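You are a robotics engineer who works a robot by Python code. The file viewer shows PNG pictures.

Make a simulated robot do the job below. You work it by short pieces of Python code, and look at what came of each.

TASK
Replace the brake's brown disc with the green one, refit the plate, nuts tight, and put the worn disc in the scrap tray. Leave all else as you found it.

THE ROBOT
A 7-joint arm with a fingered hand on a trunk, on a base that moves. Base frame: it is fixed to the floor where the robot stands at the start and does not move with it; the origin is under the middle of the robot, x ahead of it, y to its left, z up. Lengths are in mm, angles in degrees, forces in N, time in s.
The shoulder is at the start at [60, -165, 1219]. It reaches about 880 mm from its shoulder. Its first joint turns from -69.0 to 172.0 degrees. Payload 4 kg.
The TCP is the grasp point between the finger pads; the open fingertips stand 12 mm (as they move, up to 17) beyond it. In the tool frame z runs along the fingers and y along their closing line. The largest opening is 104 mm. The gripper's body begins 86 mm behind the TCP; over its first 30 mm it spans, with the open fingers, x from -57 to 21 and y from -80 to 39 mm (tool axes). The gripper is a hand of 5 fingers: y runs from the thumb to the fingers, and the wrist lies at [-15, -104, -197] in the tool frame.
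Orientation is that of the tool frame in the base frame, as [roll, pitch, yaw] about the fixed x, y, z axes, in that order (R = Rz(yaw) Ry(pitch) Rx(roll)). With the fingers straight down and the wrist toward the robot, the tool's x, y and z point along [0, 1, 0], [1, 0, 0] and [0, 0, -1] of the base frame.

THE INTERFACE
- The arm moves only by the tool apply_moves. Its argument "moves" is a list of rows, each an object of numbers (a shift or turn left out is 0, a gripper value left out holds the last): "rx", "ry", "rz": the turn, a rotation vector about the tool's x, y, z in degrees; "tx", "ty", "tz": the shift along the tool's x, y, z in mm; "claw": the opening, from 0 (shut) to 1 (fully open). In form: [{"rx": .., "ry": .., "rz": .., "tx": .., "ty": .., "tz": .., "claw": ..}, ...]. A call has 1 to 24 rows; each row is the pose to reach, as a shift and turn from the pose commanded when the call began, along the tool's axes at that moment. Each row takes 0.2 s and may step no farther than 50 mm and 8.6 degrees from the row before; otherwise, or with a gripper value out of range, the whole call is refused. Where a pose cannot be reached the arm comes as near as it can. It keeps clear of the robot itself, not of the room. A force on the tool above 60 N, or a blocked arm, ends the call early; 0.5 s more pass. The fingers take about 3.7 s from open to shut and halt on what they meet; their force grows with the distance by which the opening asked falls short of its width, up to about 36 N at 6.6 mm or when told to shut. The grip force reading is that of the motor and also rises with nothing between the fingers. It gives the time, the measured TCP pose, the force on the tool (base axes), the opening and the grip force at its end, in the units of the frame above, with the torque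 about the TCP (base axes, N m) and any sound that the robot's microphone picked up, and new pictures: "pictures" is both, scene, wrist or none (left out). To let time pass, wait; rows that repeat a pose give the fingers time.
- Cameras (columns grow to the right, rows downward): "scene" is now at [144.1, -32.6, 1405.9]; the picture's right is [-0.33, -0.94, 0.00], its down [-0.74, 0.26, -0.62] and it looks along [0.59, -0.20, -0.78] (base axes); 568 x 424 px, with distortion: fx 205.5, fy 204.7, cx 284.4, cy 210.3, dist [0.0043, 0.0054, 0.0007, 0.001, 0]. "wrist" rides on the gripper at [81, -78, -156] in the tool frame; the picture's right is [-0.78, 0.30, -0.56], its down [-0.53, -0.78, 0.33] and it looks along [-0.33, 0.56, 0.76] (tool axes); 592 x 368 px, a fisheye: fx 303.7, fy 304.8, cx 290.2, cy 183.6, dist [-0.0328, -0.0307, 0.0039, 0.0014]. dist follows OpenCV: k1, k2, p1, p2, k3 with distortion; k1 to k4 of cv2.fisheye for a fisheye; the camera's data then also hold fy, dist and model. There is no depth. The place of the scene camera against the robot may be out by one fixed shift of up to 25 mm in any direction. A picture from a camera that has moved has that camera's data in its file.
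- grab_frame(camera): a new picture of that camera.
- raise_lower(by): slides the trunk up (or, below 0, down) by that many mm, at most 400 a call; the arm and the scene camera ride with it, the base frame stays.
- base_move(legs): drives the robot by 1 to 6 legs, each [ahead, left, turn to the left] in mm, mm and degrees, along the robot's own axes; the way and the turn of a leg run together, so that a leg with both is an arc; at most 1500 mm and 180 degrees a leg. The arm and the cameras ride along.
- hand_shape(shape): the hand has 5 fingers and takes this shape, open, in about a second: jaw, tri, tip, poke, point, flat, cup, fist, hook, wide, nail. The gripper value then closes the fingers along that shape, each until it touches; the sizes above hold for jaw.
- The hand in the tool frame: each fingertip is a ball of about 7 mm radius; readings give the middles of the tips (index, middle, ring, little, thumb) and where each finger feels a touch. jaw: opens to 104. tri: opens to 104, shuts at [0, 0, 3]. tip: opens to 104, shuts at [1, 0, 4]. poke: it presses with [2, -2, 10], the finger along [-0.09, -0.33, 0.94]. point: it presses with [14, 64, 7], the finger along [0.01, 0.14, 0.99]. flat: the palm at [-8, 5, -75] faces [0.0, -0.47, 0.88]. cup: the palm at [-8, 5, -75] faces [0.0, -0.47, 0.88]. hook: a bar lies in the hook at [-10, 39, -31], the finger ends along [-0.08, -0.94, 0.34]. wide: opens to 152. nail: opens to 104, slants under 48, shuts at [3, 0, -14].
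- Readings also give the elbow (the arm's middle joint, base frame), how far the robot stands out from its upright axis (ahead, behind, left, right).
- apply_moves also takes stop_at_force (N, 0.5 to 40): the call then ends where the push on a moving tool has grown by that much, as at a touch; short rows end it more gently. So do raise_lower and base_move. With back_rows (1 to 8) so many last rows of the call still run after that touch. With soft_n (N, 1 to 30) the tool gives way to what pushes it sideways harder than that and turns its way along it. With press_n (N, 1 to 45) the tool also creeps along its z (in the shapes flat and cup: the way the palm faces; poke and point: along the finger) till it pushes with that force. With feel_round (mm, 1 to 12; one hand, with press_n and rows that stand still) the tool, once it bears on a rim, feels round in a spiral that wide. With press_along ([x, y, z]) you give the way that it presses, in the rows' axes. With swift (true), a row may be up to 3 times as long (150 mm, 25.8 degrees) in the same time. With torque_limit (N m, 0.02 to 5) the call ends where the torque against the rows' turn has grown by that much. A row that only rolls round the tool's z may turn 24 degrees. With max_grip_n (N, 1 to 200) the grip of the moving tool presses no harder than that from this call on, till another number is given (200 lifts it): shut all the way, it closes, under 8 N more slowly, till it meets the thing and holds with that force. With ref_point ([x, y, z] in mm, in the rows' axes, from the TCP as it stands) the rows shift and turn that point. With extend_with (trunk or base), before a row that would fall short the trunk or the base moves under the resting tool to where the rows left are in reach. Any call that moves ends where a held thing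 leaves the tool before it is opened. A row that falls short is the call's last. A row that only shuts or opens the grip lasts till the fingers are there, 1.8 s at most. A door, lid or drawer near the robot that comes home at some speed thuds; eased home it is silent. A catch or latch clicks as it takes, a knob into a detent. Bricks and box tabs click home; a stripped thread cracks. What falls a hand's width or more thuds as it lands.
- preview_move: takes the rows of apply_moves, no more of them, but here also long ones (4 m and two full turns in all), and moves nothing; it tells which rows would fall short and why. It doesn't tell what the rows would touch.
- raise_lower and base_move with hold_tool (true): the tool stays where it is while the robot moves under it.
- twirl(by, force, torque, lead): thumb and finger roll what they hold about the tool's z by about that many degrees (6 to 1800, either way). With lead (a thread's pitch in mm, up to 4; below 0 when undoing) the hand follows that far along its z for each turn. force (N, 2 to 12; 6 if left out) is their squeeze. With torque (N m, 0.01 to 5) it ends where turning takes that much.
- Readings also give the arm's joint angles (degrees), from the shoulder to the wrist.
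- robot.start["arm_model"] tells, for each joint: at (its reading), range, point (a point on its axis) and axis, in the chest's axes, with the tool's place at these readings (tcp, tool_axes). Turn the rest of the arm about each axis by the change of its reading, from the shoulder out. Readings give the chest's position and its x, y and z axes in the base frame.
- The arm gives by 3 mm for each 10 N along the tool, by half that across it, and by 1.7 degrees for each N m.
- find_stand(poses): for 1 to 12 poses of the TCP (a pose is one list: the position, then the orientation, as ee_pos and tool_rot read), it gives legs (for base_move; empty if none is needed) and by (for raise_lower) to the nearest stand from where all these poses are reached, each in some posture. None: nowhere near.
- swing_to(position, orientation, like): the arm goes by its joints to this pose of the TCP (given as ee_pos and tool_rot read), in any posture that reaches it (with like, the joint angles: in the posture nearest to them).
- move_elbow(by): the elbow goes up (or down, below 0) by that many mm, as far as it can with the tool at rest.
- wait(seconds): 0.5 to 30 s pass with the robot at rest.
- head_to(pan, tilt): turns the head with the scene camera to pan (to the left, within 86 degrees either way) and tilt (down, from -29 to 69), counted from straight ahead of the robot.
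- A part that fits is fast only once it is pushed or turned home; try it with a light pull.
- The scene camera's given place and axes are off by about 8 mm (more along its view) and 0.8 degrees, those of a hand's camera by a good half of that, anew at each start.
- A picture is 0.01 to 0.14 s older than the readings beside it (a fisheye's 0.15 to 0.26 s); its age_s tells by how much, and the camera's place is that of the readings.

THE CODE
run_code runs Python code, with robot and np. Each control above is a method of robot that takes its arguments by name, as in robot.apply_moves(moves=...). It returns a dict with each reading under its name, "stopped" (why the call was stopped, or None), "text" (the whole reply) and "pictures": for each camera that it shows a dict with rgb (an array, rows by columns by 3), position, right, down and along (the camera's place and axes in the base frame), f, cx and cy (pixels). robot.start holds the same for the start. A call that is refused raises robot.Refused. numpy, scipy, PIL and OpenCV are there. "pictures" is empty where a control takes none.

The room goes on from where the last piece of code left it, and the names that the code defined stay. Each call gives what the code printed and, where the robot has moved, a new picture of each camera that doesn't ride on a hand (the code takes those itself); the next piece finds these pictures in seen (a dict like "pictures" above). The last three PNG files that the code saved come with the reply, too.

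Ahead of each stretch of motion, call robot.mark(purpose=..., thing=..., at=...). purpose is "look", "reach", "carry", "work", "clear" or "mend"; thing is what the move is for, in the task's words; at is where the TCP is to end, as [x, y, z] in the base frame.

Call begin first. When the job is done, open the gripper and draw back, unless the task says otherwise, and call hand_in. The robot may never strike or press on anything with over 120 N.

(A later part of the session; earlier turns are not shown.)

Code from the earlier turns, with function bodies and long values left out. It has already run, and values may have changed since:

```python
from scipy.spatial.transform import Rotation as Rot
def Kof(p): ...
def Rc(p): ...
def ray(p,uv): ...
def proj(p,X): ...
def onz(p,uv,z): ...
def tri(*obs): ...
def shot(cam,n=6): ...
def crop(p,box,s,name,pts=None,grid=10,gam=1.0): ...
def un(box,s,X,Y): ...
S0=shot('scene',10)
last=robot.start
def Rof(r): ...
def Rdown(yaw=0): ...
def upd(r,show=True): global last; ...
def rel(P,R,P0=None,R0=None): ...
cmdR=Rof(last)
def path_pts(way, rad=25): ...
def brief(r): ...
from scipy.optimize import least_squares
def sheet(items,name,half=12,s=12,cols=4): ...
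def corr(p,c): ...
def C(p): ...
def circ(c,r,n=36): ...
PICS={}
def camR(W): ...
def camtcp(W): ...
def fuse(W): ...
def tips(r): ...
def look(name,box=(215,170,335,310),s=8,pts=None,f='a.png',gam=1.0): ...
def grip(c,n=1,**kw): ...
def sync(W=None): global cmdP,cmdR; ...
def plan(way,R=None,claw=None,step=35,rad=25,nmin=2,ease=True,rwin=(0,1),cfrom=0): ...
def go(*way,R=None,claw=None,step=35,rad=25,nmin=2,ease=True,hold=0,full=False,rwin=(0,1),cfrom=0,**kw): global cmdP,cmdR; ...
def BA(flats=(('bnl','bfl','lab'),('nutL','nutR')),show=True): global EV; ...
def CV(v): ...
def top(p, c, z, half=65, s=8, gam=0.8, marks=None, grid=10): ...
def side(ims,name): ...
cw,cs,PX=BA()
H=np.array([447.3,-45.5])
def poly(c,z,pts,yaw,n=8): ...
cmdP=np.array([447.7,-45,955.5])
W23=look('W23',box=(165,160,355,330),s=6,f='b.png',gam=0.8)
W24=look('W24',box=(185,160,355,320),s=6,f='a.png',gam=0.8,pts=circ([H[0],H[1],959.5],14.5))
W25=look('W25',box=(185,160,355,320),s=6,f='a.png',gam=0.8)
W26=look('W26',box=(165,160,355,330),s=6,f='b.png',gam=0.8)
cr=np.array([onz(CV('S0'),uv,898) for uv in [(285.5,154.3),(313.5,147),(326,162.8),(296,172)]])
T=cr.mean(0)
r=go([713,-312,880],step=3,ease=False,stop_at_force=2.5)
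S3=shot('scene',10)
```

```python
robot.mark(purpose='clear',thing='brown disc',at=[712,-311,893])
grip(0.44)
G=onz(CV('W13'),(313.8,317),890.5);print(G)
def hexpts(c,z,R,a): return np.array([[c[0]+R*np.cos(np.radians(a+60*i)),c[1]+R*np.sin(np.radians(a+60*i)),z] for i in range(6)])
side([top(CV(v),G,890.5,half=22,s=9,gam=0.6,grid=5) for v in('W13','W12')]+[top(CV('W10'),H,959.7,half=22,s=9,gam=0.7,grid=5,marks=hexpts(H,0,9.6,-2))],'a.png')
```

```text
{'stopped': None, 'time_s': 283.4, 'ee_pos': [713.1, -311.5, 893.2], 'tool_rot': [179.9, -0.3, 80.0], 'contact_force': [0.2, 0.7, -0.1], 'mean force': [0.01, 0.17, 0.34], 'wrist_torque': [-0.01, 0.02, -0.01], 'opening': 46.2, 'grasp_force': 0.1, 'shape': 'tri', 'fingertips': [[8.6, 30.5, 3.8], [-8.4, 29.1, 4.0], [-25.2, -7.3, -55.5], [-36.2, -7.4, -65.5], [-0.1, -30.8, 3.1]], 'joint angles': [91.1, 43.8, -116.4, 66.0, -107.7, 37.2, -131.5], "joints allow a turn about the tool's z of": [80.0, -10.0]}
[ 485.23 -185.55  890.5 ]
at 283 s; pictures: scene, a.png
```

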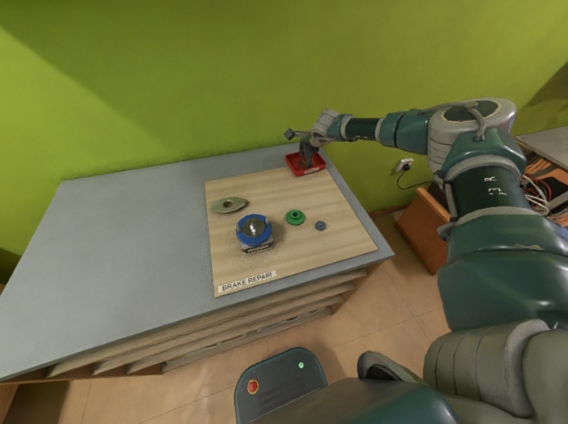

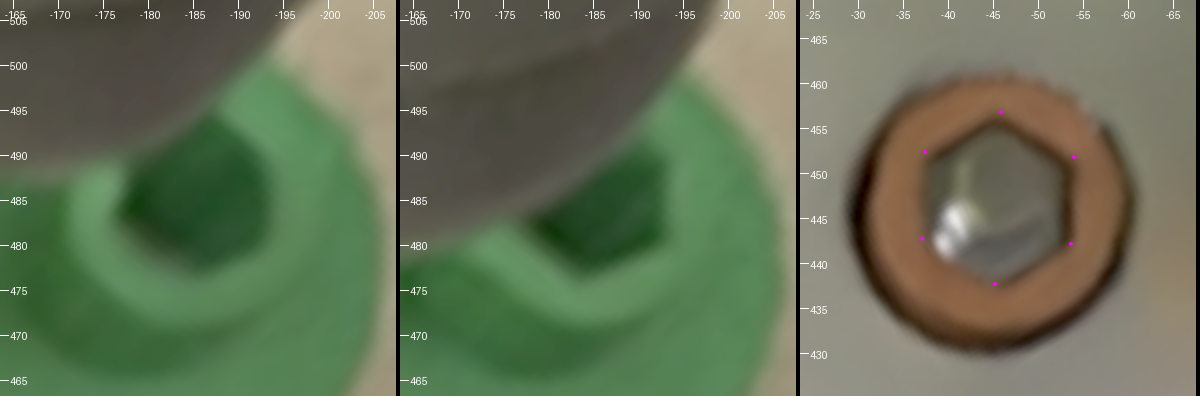

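```python
robot.mark(purpose='reach',thing='green disc',at=[485,-185.5,888.5])
go([712,-311,965],[485,-185.5,965],[485,-185.5,912],R=Rdown(-9),rad=40)
W29=look('W29',box=(205,170,345,310),s=7,f='a.png',gam=0.7,pts=circ(G,14.3))
crop(W29,(0,0,592,368),2,'b.png',grid=50,pts=proj(C(W29),[PX[k] for k in PX]))
```

```text
{'stopped': None, 'time_s': 286.9, 'ee_pos': [484.9, -187.0, 912.4], 'tool_rot': [-179.9, 0.0, 81.0], 'contact_force': [0.0, 0.3, 0.1], 'wrist_torque': [0.02, -0.02, -0.01], 'opening': 46.2, 'grasp_force': 0.1, 'shape': 'tri', 'fingertips': [[8.6, 30.5, 3.8], [-8.2, 30.4, 4.7], [-25.1, -7.3, -55.1], [-35.9, -7.8, -61.6], [-0.1, -30.8, 3.1]], 'joint angles': [97.4, 59.4, -120.3, 126.0, -141.6, 65.3, -87.0], "joints allow a turn about the tool's z of": [300.0, -50.0]}
fused tcp [ 484.96 -186.85  912.08] cmd [ 485.  -185.5  912. ]
at 287 s; pictures: scene, a.png, b.png
```

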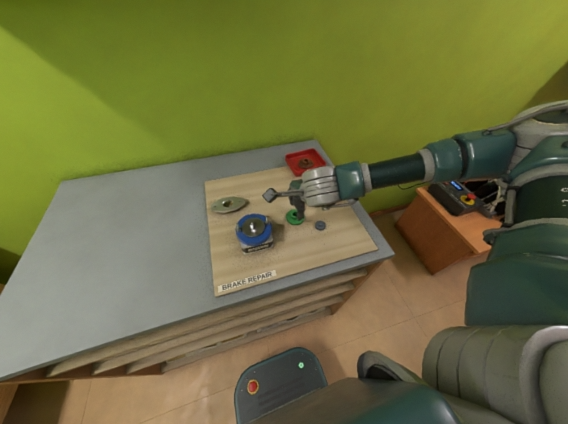

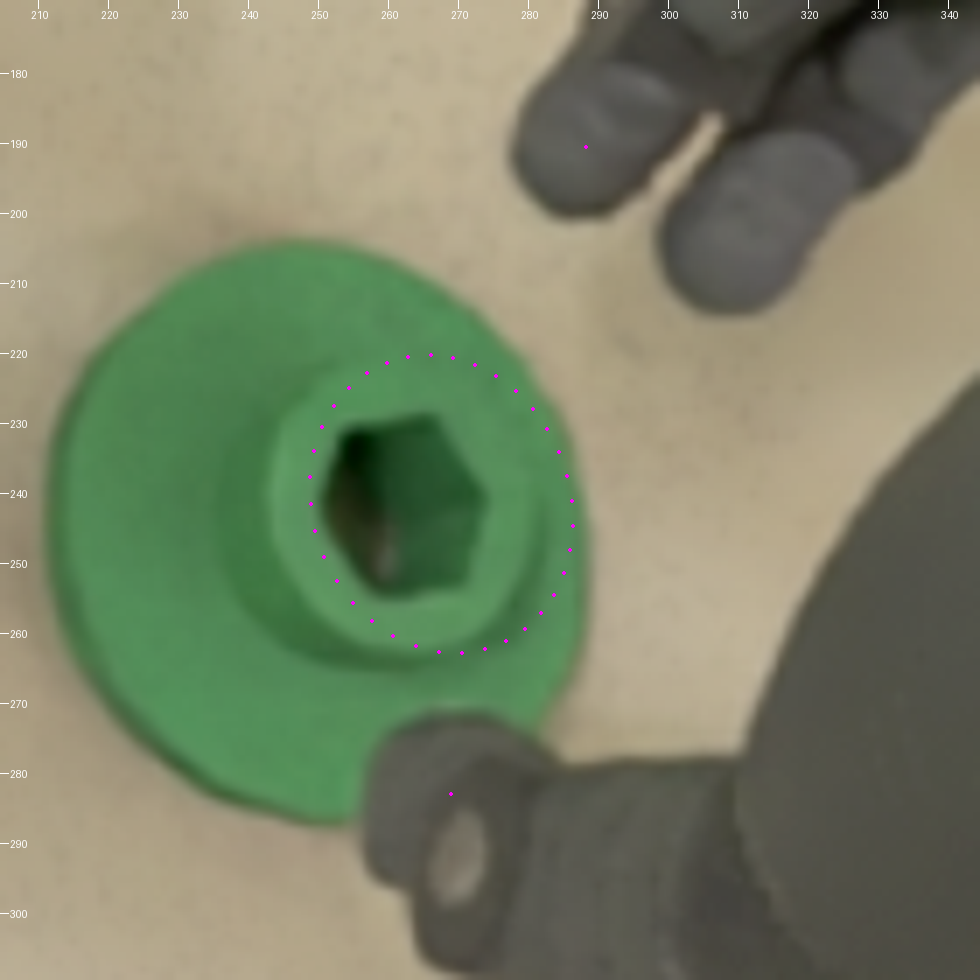

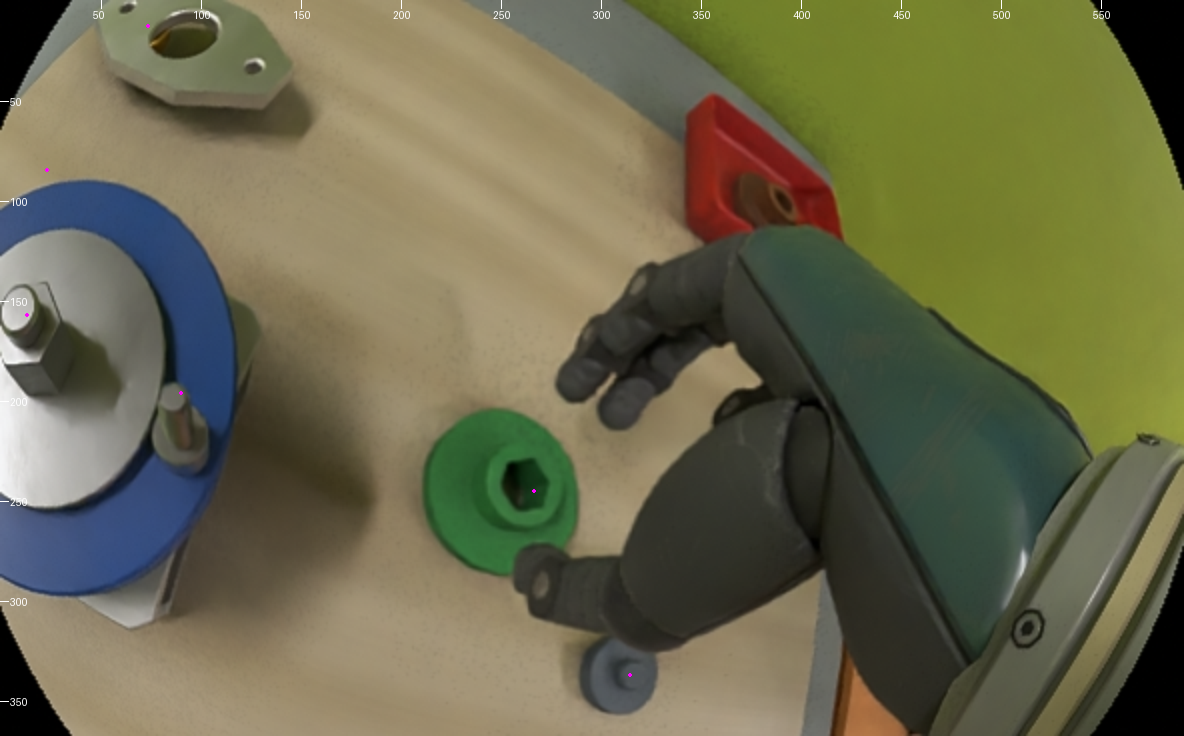

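```python
def hexfit(p,uvs,z):
    P=np.array([onz(p,uv,z) for uv in uvs])[:,:2];c=P.mean(0);d=P-c
    a=np.degrees(np.angle(np.exp(6j*np.arctan2(d[:,1],d[:,0])).mean())/6);return c,np.linalg.norm(d,axis=1).mean(),a
gv=[(253,230.5),(266.5,228.3),(274.3,240),(271,253.3),(259,255.3),(250.3,243.5)]
print('green',hexfit(C(W29),gv,890.5))
bv=[(282.5,223.3),(295.5,223.5),(303.3,237),(299,249.5),(286,249.7),(278,236)]
print('brown in hand',hexfit(C(W26),bv,W26['P'][2]+2), Rot.from_matrix(W26['R']).as_euler('xyz',degrees=True))
print(tri((C(W29),np.mean(gv,0)),(CV('W13'),(313.8,317))))
crop(W29,(0,130,60,205),12,'a.png',grid=5,pts=proj(C(W29),np.r_[hexpts(H,941,9.3,-2),hexpts(H,954,9.3,-2)]))
side([top(C(W29),H,z,half=22,s=9,gam=1,grid=5,marks=hexpts(H,0,9.3,-2)) for z in(941,954)]+[top(C(W29),G,890.5,half=22,s=9,gam=0.7,grid=5)],'b.png')
```

```text
green (array([ 483.48, -181.54]), np.float64(9.513729463639502), np.float64(-3.0080460552089265))
brown in hand (array([446.72, -46.91]), np.float64(9.271193681974957), np.float64(-3.412414746821831)) [180.     0.04  88.17]
(array([ 480.1, -178.9,  899.3]), [1.6, 1.6])
at 287 s; pictures: a.png, b.png
```

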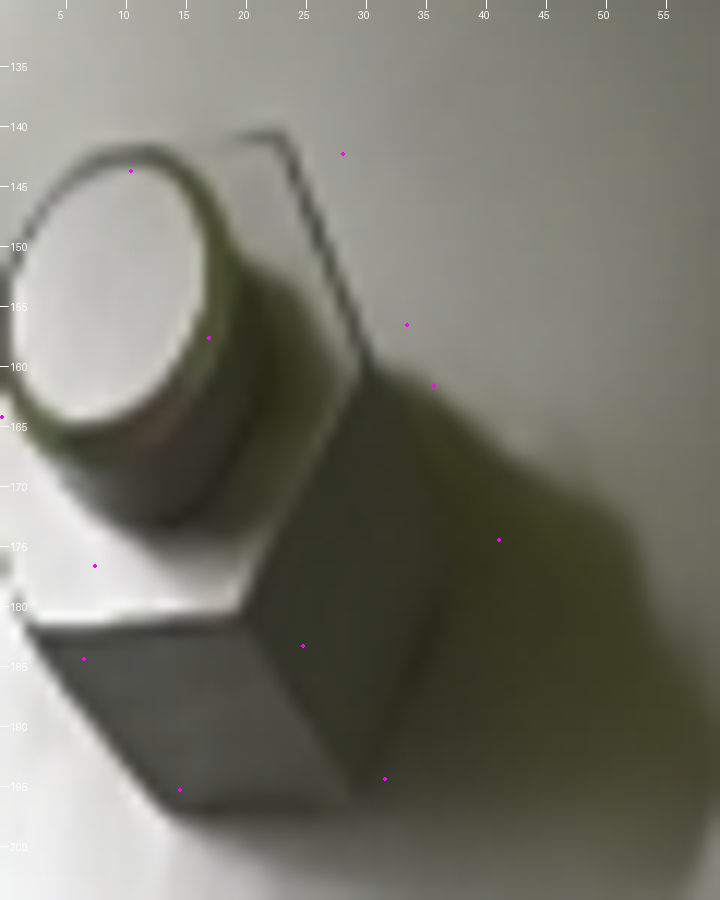

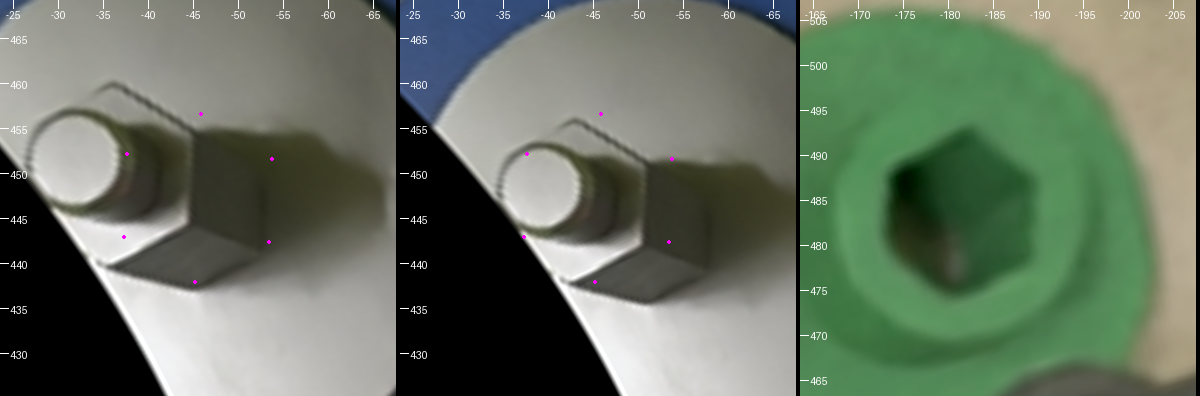

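```python
robot.mark(purpose='reach',thing='green disc',at=[483.3,-181.3,890])
go([483.3,-180.6,902],[483.3,-180.6,890],R=Rdown(-2),step=8,rad=8,stop_at_force=4)
W30=look('W30',box=(205,170,345,310),s=7,f='a.png',gam=0.7)
```

```text
{'stopped': None, 'time_s': 288.5, 'ee_pos': [482.2, -181.0, 890.7], 'tool_rot': [-179.8, 0.3, 88.2], 'contact_force': [-0.7, 0.7, -0.2], 'wrist_torque': [0.01, -0.03, 0.03], 'opening': 46.2, 'grasp_force': 0.0, 'shape': 'tri', 'fingertips': [[8.6, 30.5, 3.8], [-8.2, 30.4, 4.7], [-25.1, -7.3, -55.1], [-35.9, -7.8, -61.6], [-0.1, -30.8, 3.1]], 'joint angles': [95.0, 59.6, -121.9, 124.7, -145.4, 59.0, -91.4], "joints allow a turn about the tool's z of": [300.0, -40.0]}
fused tcp [ 482.63 -181.71  890.43] cmd [ 483.3 -180.6  890. ]
at 289 s; pictures: scene, a.png
```

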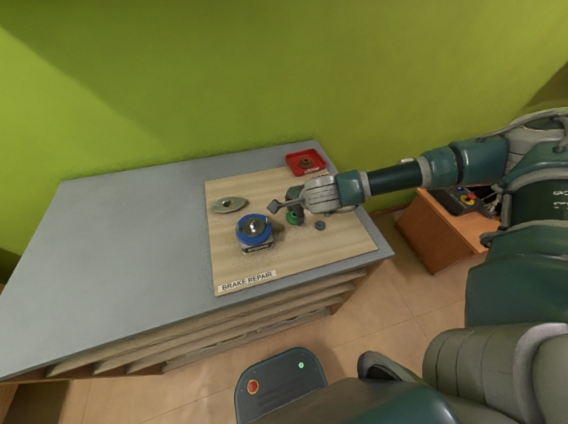

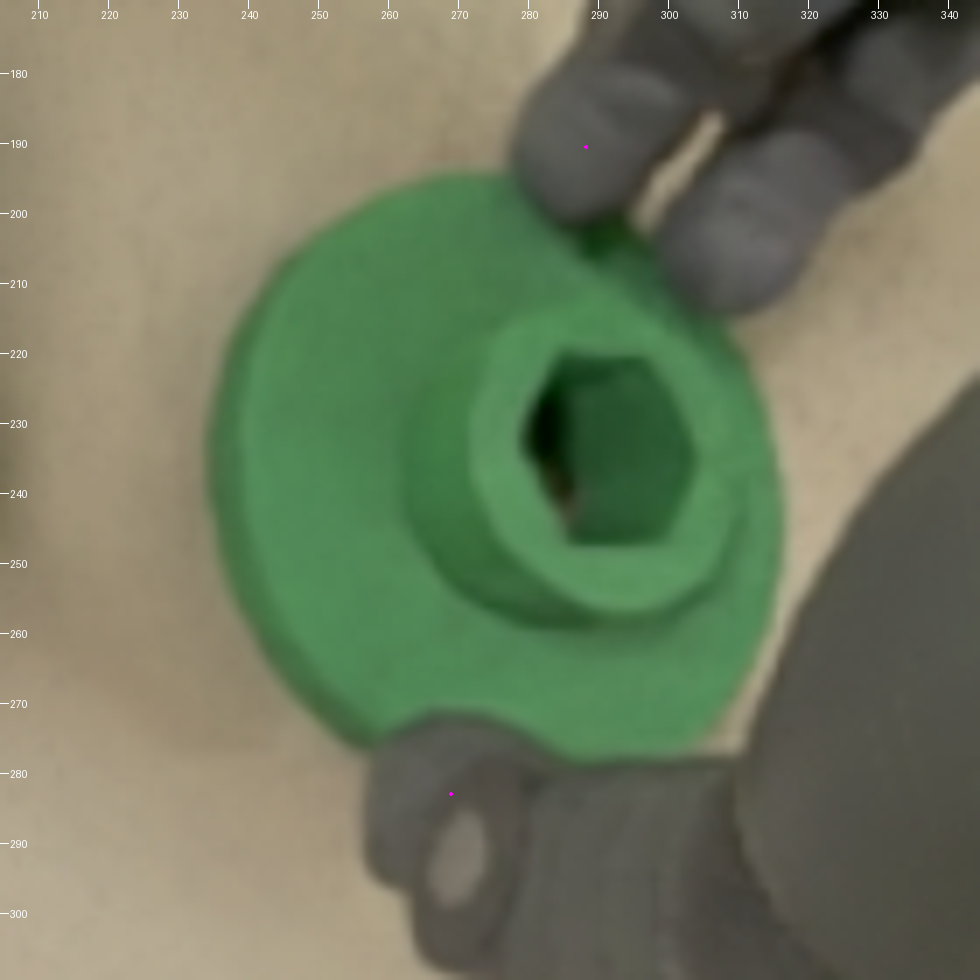

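```python
r=grip(0.12,2,max_grip_n=10)
assert r['grasp_force']>6 and r['opening']>16
W31=look('W31',box=(205,170,345,310),s=7,f='a.png',gam=0.7)
robot.mark(purpose='carry',thing='green disc',at=[447,-45,958])
go([483.3,-180.6,1010],[447,-45,1015],[447,-45,984],rad=30,step=30)
W32=look('W32',box=(165,160,355,330),s=6,f='b.png',gam=0.8,pts=np.r_[circ([*H,941],30,48),circ([*H,930],47.5,72),[PX['studL']]])
```

```text
{'stopped': None, 'time_s': 290.0, 'ee_pos': [482.3, -180.7, 890.9], 'tool_rot': [-179.8, 0.3, 88.2], 'contact_force': [-0.4, 1.0, 0.0], 'mean force': [0.11, 0.13, 0.09], 'wrist_torque': [-0.03, 0.0, -0.01], 'opening': 23.3, 'grasp_force': 7.8, 'shape': 'tri', 'fingertips': [[7.0, 16.1, 3.6], [-8.6, 16.3, 4.0], [-25.5, -7.2, -61.0], [-36.1, -8.1, -66.4], [0.6, -20.5, 2.3]], 'touch': [[5.4, 11.9, 3.6], [-6.7, 11.8, 3.3], None, None, [0.3, -13.4, 1.9]], 'joint angles': [95.0, 59.6, -121.9, 124.7, -145.5, 59.1, -91.4], "joints allow a turn about the tool's z of": [300.0, -40.0]}
fused tcp [ 482.65 -181.4   890.64] cmd [ 483.3 -180.6  890. ]
{'stopped': None, 'time_s': 293.3, 'ee_pos': [445.1, -45.5, 983.1], 'tool_rot': [-179.9, 0.3, 88.2], 'contact_force': [0.4, -0.6, 0.0], 'wrist_torque': [0.0, -0.01, 0.0], 'opening': 20.9, 'grasp_force': 9.6, 'shape': 'tri', 'fingertips': [[8.4, 15.2, 4.1], [-8.5, 17.5, 4.7], [-24.9, -4.9, -66.0], [-37.4, -5.4, -70.5], [0.1, -20.6, 2.5]], 'touch': [[6.1, 11.1, 4.0], [-7.3, 12.3, 4.4], None, None, [-1.0, -14.2, 3.1]], 'joint angles': [104.8, 37.7, -113.3, 132.6, -128.4, 78.4, -75.7], "joints allow a turn about the tool's z of": [280.0, -60.0]}
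fused tcp [445.66 -45.38 983.59] cmd [447. -45. 984.]
at 293 s; pictures: scene, a.png, b.png
```

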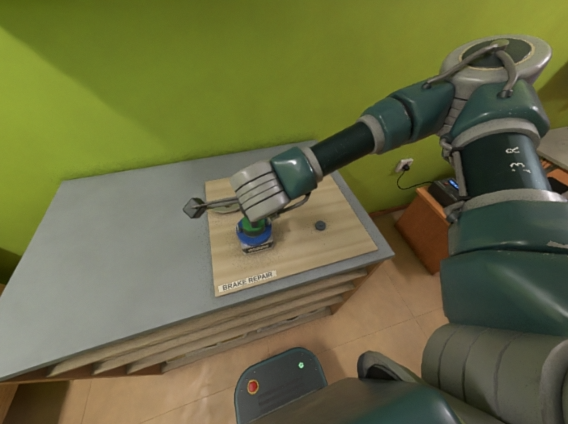

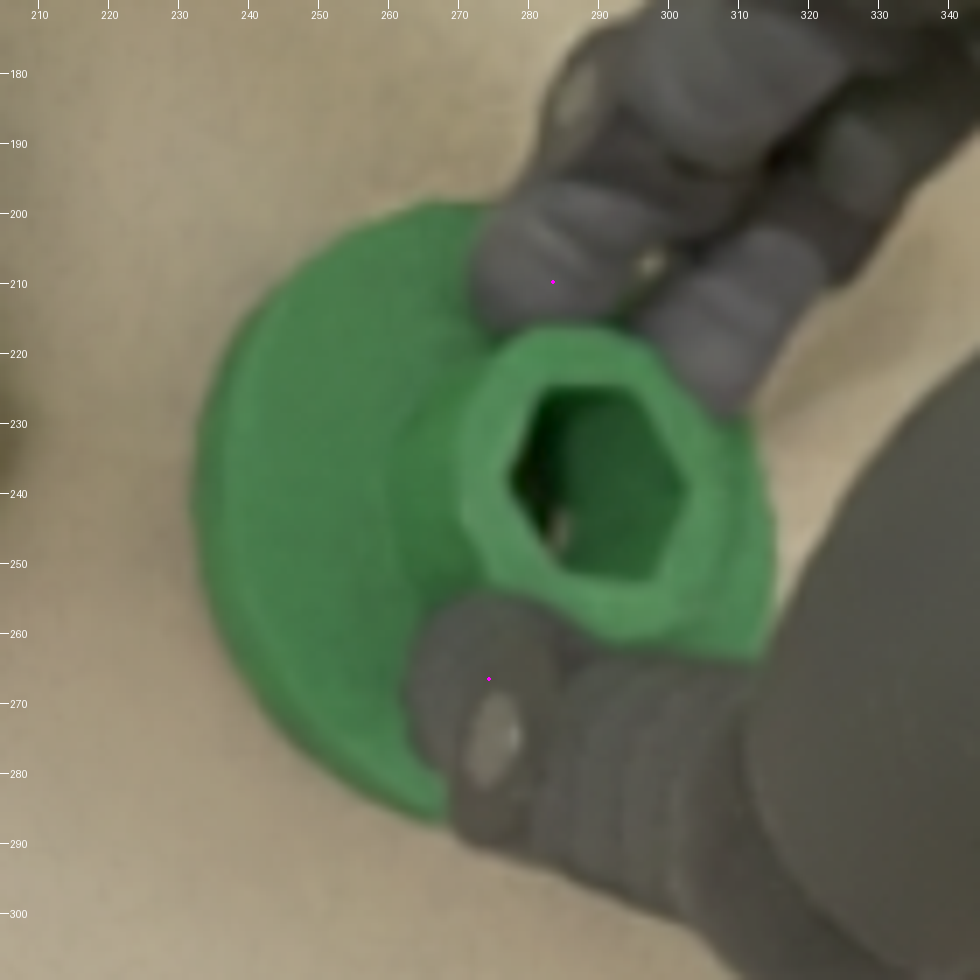

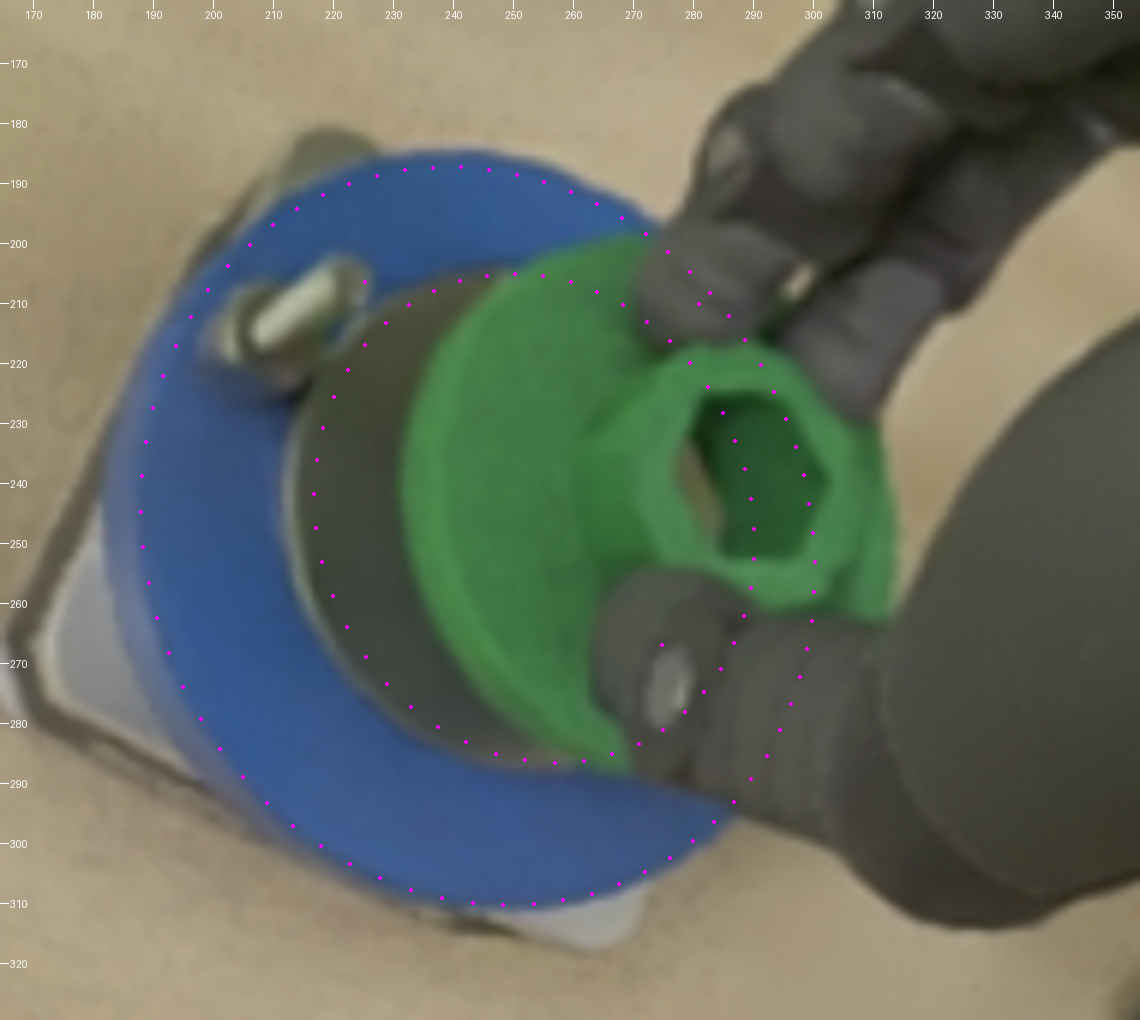

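```python
from scipy.ndimage import map_coordinates, gaussian_filter
def samp(p,X,img=None):
    uv=proj(p,X);im=p['rgb'].astype(float) if img is None else img
    return np.stack([map_coordinates(im[...,k],[uv[:,1],uv[:,0]],order=1) for k in range(3)],-1)
def ring_edge(p,c,z,r0,angs,fn,w=5):
    out=[];rs=np.arange(r0-w,r0+w,0.1)
    for a in np.radians(angs):
        X=np.c_[c[0]+rs*np.cos(a),c[1]+rs*np.sin(a),np.full(len(rs),z)]
        g=np.gradient(gaussian_filter(fn(samp(p,X)),6));g=np.clip(g,0,None)**3
        out.append(X[:,:2].T@g/g.sum())
    return np.array(out)
blue=lambda s:(s[:,2]-s[:,0])/(s.sum(1)+10)
def cfit(P,r=None):
    f=(lambda x:np.linalg.norm(P-x[:2],axis=1)-(x[2] if r is None else r))
    s=least_squares(f,[*H,40] if r is None else list(H),loss='soft_l1',f_scale=0.3);return s.x,np.std(s.fun)
angs=np.r_[np.arange(0,46,3),np.arange(188,216,3)]
for n in ('W23','W24','W25','W26','W32'):
    p=C(PICS[n])
    E=ring_edge(p,H,930,48,angs,lambda s:-blue(s));E2=ring_edge(p,H,939,31,np.arange(105,200,4),blue)
    print(n,cfit(E,48.5),cfit(E2,31))
print('hub W23',onz(C(W23),(260.3,242.7),959.7),'W24',onz(C(W24),(288.3,234.7),959.7),'W25',onz(C(W25),(290.2,235.3),959.7))
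print('stud',[onz(C(PICS[n]),uv,970) for n,uv in (('W23',(217.3,212.3)),('W24',(241.3,197)),('W25',(242.8,196.8)),('W32',(222,207)))])
gv=[(281,225.3),(293,224.5),(303,239.5),(297.8,252.8),(285,252.3),(276.5,238)]
print('green in hand',hexfit(C(W32),gv,W32['P'][2]+1.5),W32['P'])
sheet([(PICS[n],uv) for n,uv in (('W23',(217.3,212.3)),('W24',(241.3,197)),('W25',(242.8,196.8)),('W32',(222,207)))],'a.png')
crop(W32,(268,214,314,262),16,'b.png',pts=gv,grid=5,gam=0.7)
```

```text
W23 (array([445.56, -43.22]), np.float64(0.5256873412841971)) (array([446.35, -42.82]), np.float64(0.3632441565310305))
W24 (array([448.59, -46.39]), np.float64(0.9323652442287692)) (array([446.14, -44.39]), np.float64(1.0307778164697572))
W25 (array([448.  , -44.65]), np.float64(0.942605800582598)) (array([447.98, -44.34]), np.float64(0.3117765746551424))
W26 (array([449.35, -45.32]), np.float64(1.3750832916251827)) (array([448.62, -45.17]), np.float64(0.23647450875103138))
W32 (array([447.91, -45.03]), np.float64(0.1799037016776931)) (array([446.55, -43.07]), np.float64(0.1562567082486546))
hub W23 [445.01 -41.41 959.7 ] W24 [446.65 -42.68 959.7 ] W25 [447.21 -44.01 959.7 ]
stud [array([444.77,  -3.13, 970.  ]), array([447.06,  -4.08, 970.  ]), array([447.89,  -4.78, 970.  ]), array([447.13,  -4.47, 970.  ])]
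green in hand (array([443.96, -46.26]), np.float64(9.585483010765511), np.float64(-2.629979083211793)) [445.66 -45.38 983.59]
at 293 s; pictures: a.png, b.png
```

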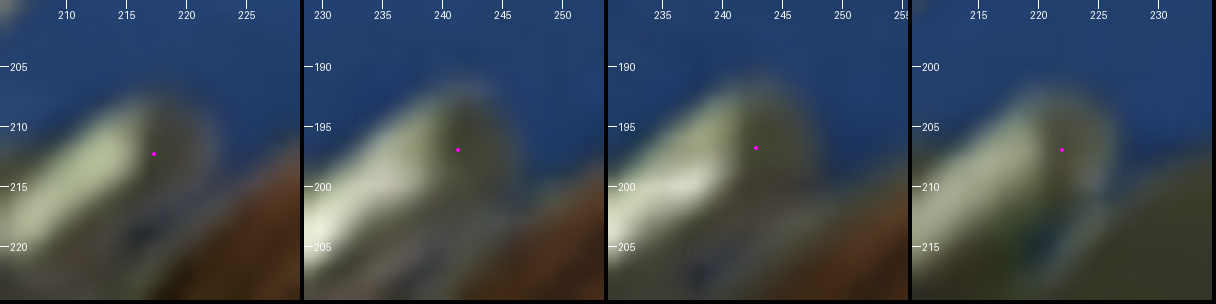

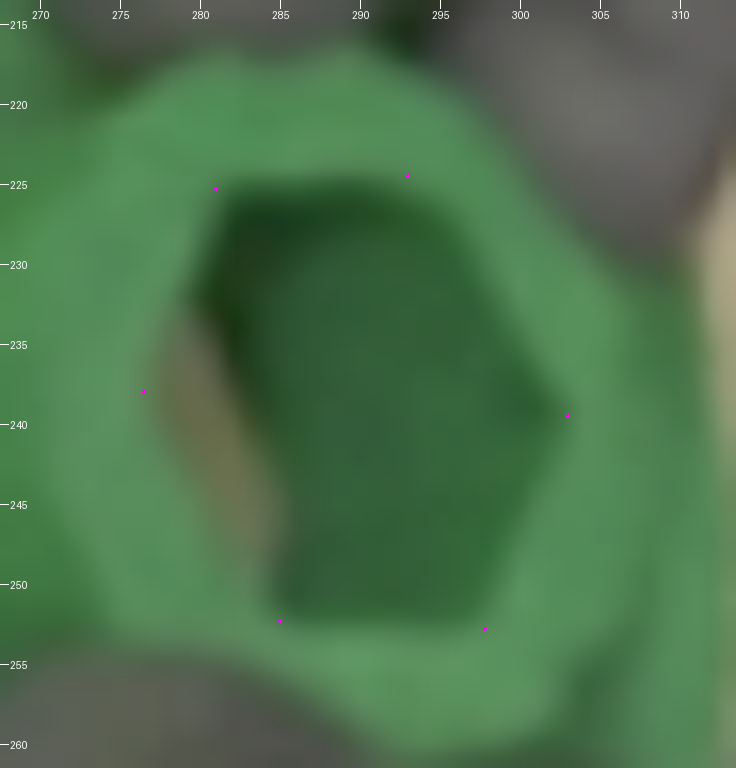

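```python
a=cmdP+[3.0,2.5,0]
r=go([a[0],a[1],980],[a[0],a[1],971.5],step=3,rad=2,ease=False,stop_at_force=3)
W33=look('W33',box=(165,160,355,330),s=6,f='a.png',gam=0.8)
def arm_c(W): 
    E2=ring_edge(C(W),H+[0,1],939,31,np.arange(105,200,4),blue,w=6);return cfit(E2,31)
print(arm_c(W33))
crop(W33,(215,188,245,218),16,'b.png',grid=5)
```

```text
{'stopped': None, 'time_s': 295.1, 'ee_pos': [450.1, -42.6, 972.7], 'tool_rot': [-179.9, 0.3, 88.3], 'contact_force': [0.2, -1.3, 0.8], 'wrist_torque': [-0.01, -0.01, 0.07], 'opening': 20.5, 'grasp_force': 9.9, 'shape': 'tri', 'fingertips': [[8.4, 15.2, 4.1], [-9.5, 17.1, 4.0], [-24.9, -4.9, -66.0], [-37.4, -5.4, -70.5], [-0.1, -19.1, 2.8]], 'touch': [[5.8, 10.8, 4.1], [-8.2, 12.8, 4.5], None, None, [-0.7, -13.3, 3.0]], 'joint angles': [103.1, 36.8, -114.1, 131.5, -130.4, 78.0, -75.1], "joints allow a turn about the tool's z of": [280.0, -60.0]}
fused tcp [449.52 -43.05 971.9 ] cmd [450.  -42.5 971.5]
(array([447.51, -44.  ]), np.float64(0.19381335751279882))
at 295 s; pictures: scene, a.png, b.png
```

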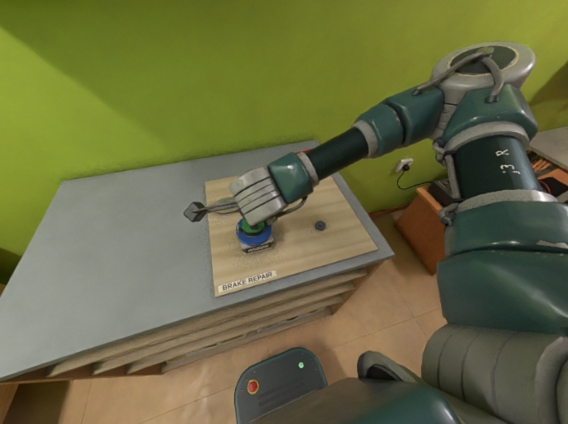

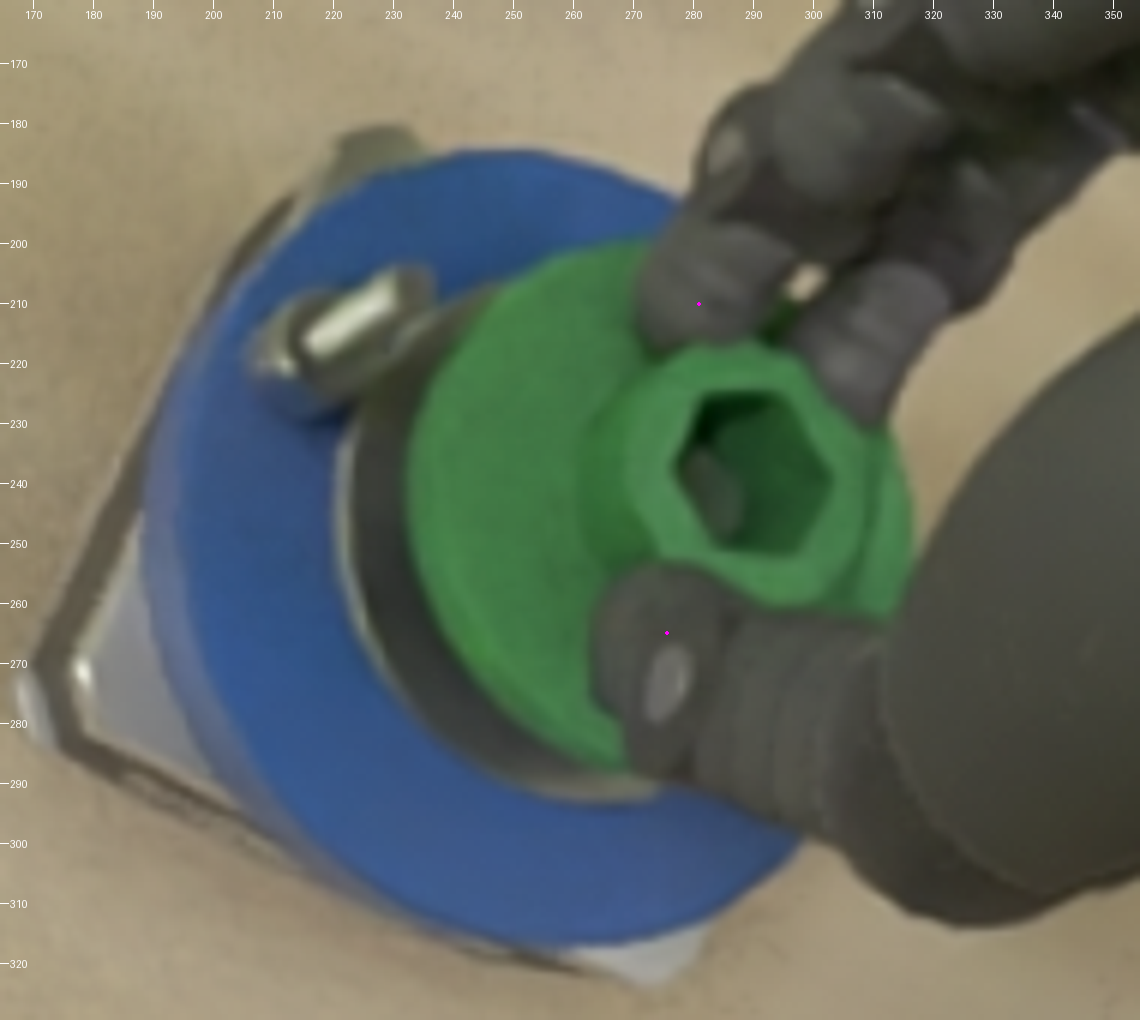

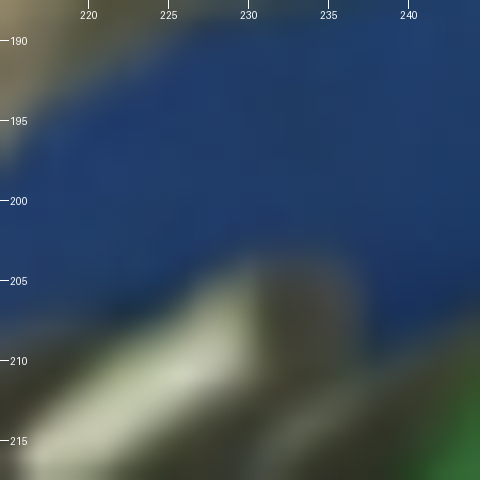

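```python
r=go([cmdP[0],cmdP[1],953],step=1.5,ease=False,stop_at_force=5)
W34=look('W34',box=(185,160,355,320),s=6,f='a.png',gam=0.8)
print(arm_c(W34))
```

```text
{'stopped': "stopped in row 13: the force on the tool changed by as much as was asked; the commanded pose now lies on the row's line, as far along as the tool got", 'time_s': 298.2, 'ee_pos': [449.6, -43.0, 957.5], 'tool_rot': [-179.8, 0.3, 88.2], 'contact_force': [-1.5, -3.5, 2.1], 'wrist_torque': [0.0, 0.01, 0.04], 'opening': 20.2, 'grasp_force': 10.2, 'shape': 'tri', 'fingertips': [[8.4, 15.2, 4.1], [-9.5, 17.1, 4.0], [-24.9, -4.9, -66.0], [-37.4, -5.4, -70.5], [0.8, -19.3, 3.3]], 'touch': [[5.5, 11.0, 4.5], [-8.0, 11.3, 4.6], None, None, [-1.4, -15.0, 2.7]], 'joint angles': [101.2, 36.4, -115.0, 130.9, -132.9, 77.7, -74.2], "joints allow a turn about the tool's z of": [280.0, -60.0], 'stopped in row 13': "the force on the tool changed by as much as was asked; the commanded pose now lies on the row's line, as far along as the tool got"}
fused tcp [449.34 -42.68 957.47] cmd [449.34 -42.68 957.47]
(array([446.53, -43.36]), np.float64(0.16751390768802074))
at 298 s; pictures: scene, a.png
```

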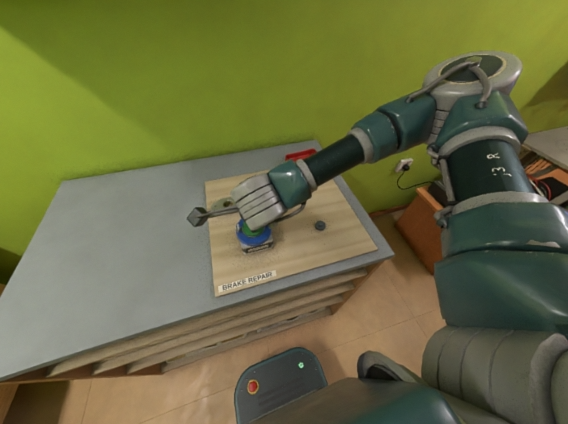

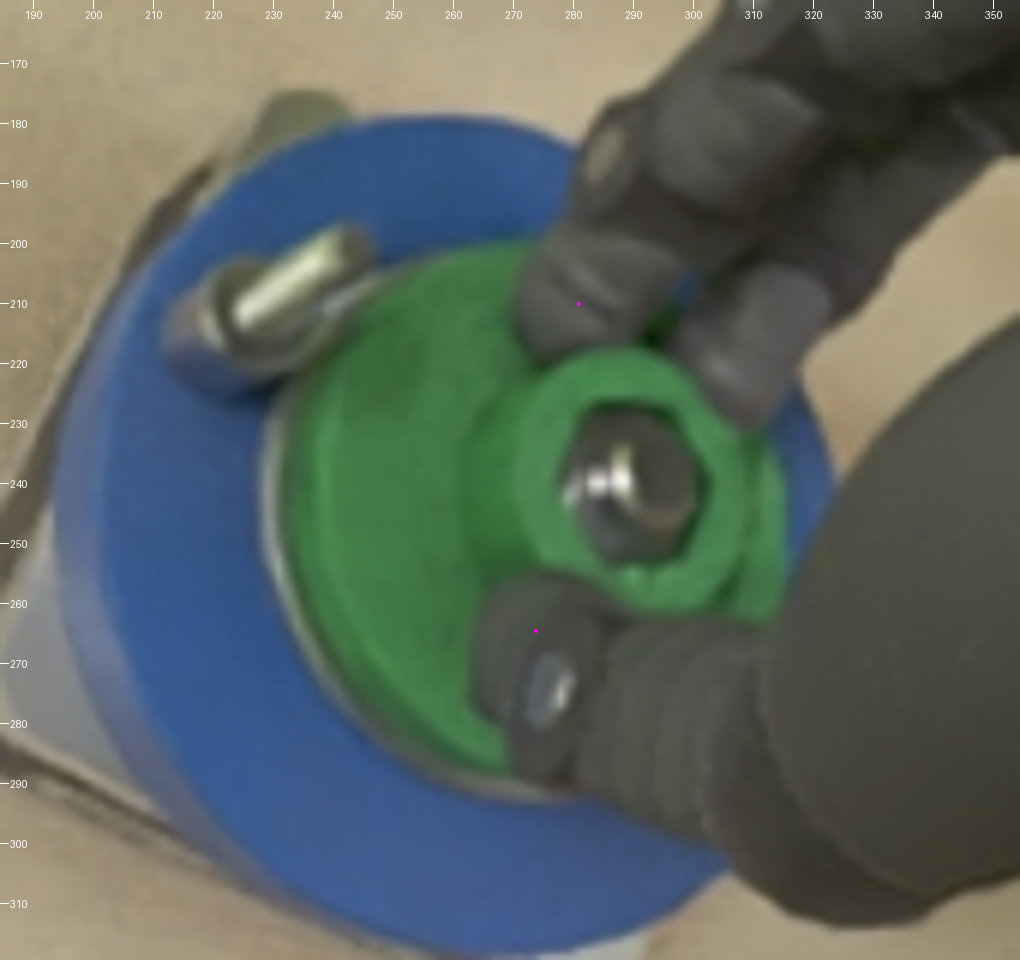

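```python
robot.mark(purpose='clear',thing='green disc',at=[449,-43,957.5])
grip(0.42)
W35=look('W35',box=(185,160,355,320),s=6,f='a.png',gam=0.8)
robot.mark(purpose='reach',thing='plate',at=[591.3,9,893.5])
go([449,-43,1010],[591.3,9,995],[591.3,9,905],R=Rdown(-2.3),claw=0.66,rad=40)
go([591.3,9,893.5],step=6,stop_at_force=4)
W36=look('W36',box=(165,140,355,320),s=5,f='b.png')
```

```text
{'stopped': None, 'time_s': 299.9, 'ee_pos': [449.1, -42.0, 957.7], 'tool_rot': [-179.8, 0.3, 88.2], 'contact_force': [0.6, 0.1, -0.7], 'mean force': [0.21, -0.87, 0.72], 'wrist_torque': [0.01, 0.04, 0.03], 'opening': 43.1, 'grasp_force': 0.0, 'shape': 'tri', 'fingertips': [[9.4, 28.3, 3.9], [-7.2, 29.0, 3.8], [-24.5, -6.3, -55.6], [-36.1, -9.0, -62.1], [0.2, -29.7, 3.5]], 'touch': [None, [-11.6, 27.9, 11.8], None, None, None], 'joint angles': [101.2, 36.3, -115.0, 131.0, -132.9, 77.8, -74.0], "joints allow a turn about the tool's z of": [280.0, -60.0]}
fused tcp [449.15 -41.29 957.53] cmd [449.34 -42.68 957.47]
{'stopped': None, 'time_s': 303.4, 'ee_pos': [591.4, 8.9, 905.6], 'tool_rot': [179.8, 0.1, 87.8], 'contact_force': [-0.1, 0.2, -0.3], 'wrist_torque': [0.0, 0.02, -0.02], 'opening': 68.5, 'grasp_force': 0.1, 'shape': 'tri', 'fingertips': [[9.0, 41.1, 4.0], [-8.0, 40.7, 4.1], [-24.7, -6.4, -56.1], [-36.1, -9.0, -62.1], [-0.3, -42.0, 3.3]], 'joint angles': [92.8, 22.5, -113.7, 96.8, -131.2, 63.7, -86.3], "joints allow a turn about the tool's z of": [130.0, -50.0]}
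{'stopped': None, 'time_s': 304.4, 'ee_pos': [592.8, 8.4, 895.2], 'tool_rot': [179.9, 0.1, 87.8], 'contact_force': [-0.1, -0.1, -0.1], 'wrist_torque': [0.0, -0.01, 0.0], 'opening': 68.5, 'grasp_force': 0.0, 'shape': 'tri', 'fingertips': [[9.0, 41.1, 4.0], [-8.0, 40.7, 4.1], [-24.7, -6.4, -56.1], [-36.1, -9.0, -62.1], [-0.3, -42.0, 3.3]], 'joint angles': [91.7, 22.1, -114.1, 95.8, -132.1, 63.1, -85.9], "joints allow a turn about the tool's z of": [130.0, -40.0]}
fused tcp [592.93   9.03 895.06] cmd [591.3   9.  893.5]
at 304 s; pictures: scene, a.png, b.png
```

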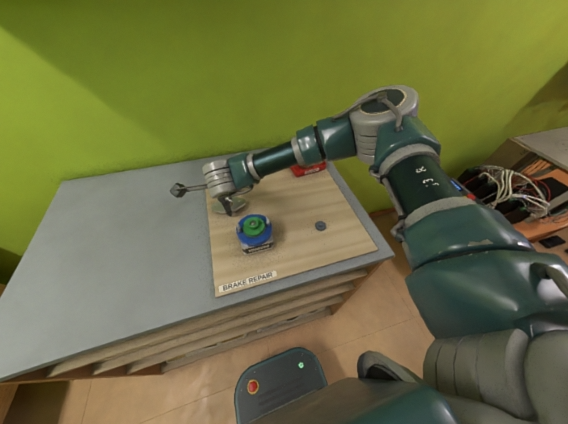

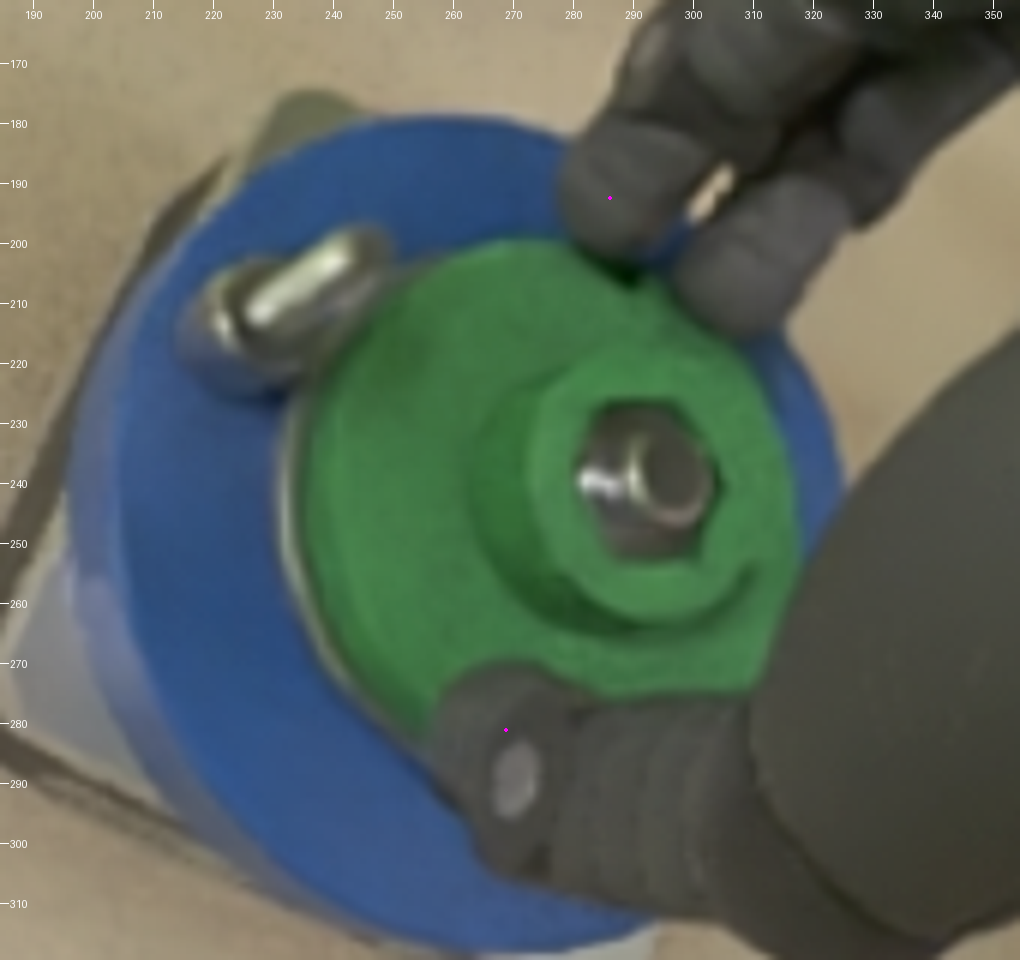

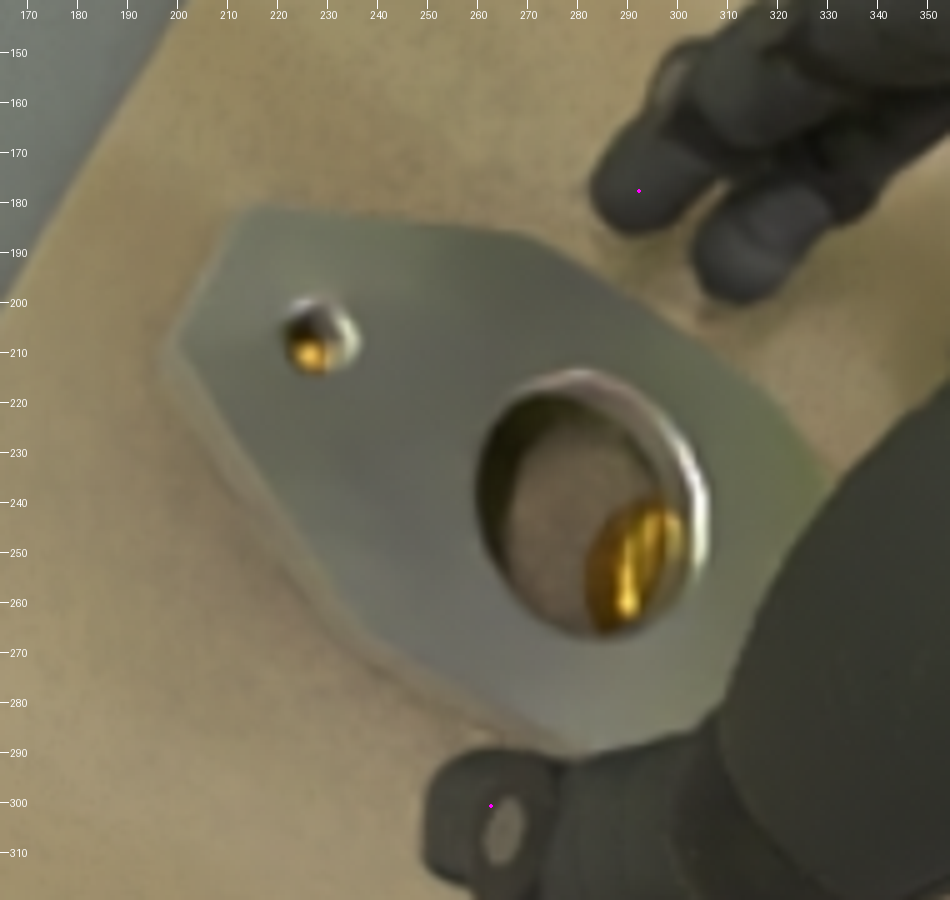

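```python
tgt=cmdP+[-1.8,0.3,-1.8];row=rel(tgt,cmdR,cmdP,cmdR)
r=upd(robot.apply_moves(moves=[dict(row,claw=0.62),dict(row,claw=0.62),dict(row,claw=0.42),dict(row,claw=0.42)],max_grip_n=12),False);brief(r);cmdP=tgt
W37=look('W37',box=(165,140,355,320),s=5,f='b.png')
```

```text
{'stopped': None, 'time_s': 306.3, 'ee_pos': [590.8, 9.2, 894.0], 'tool_rot': [179.8, 0.1, 87.8], 'contact_force': [-0.2, 0.1, -0.3], 'mean force': [0.38, -0.08, 0.21], 'wrist_torque': [0.02, 0.0, -0.04], 'opening': 50.0, 'grasp_force': 12.2, 'shape': 'tri', 'fingertips': [[7.8, 31.1, 4.4], [-9.2, 30.5, 4.6], [-23.8, -6.8, -61.8], [-35.6, -7.3, -66.1], [-0.3, -35.4, 2.8]], 'touch': [[8.4, 26.7, 3.7], [-9.0, 26.7, 3.5], None, None, [-1.2, -28.7, 3.3]], 'joint angles': [91.5, 22.1, -114.2, 96.1, -132.5, 63.2, -85.5], "joints allow a turn about the tool's z of": [130.0, -50.0]}
fused tcp [591.56   9.08 893.6 ] cmd [589.5   9.3 891.7]
at 306 s; pictures: scene, b.png
```

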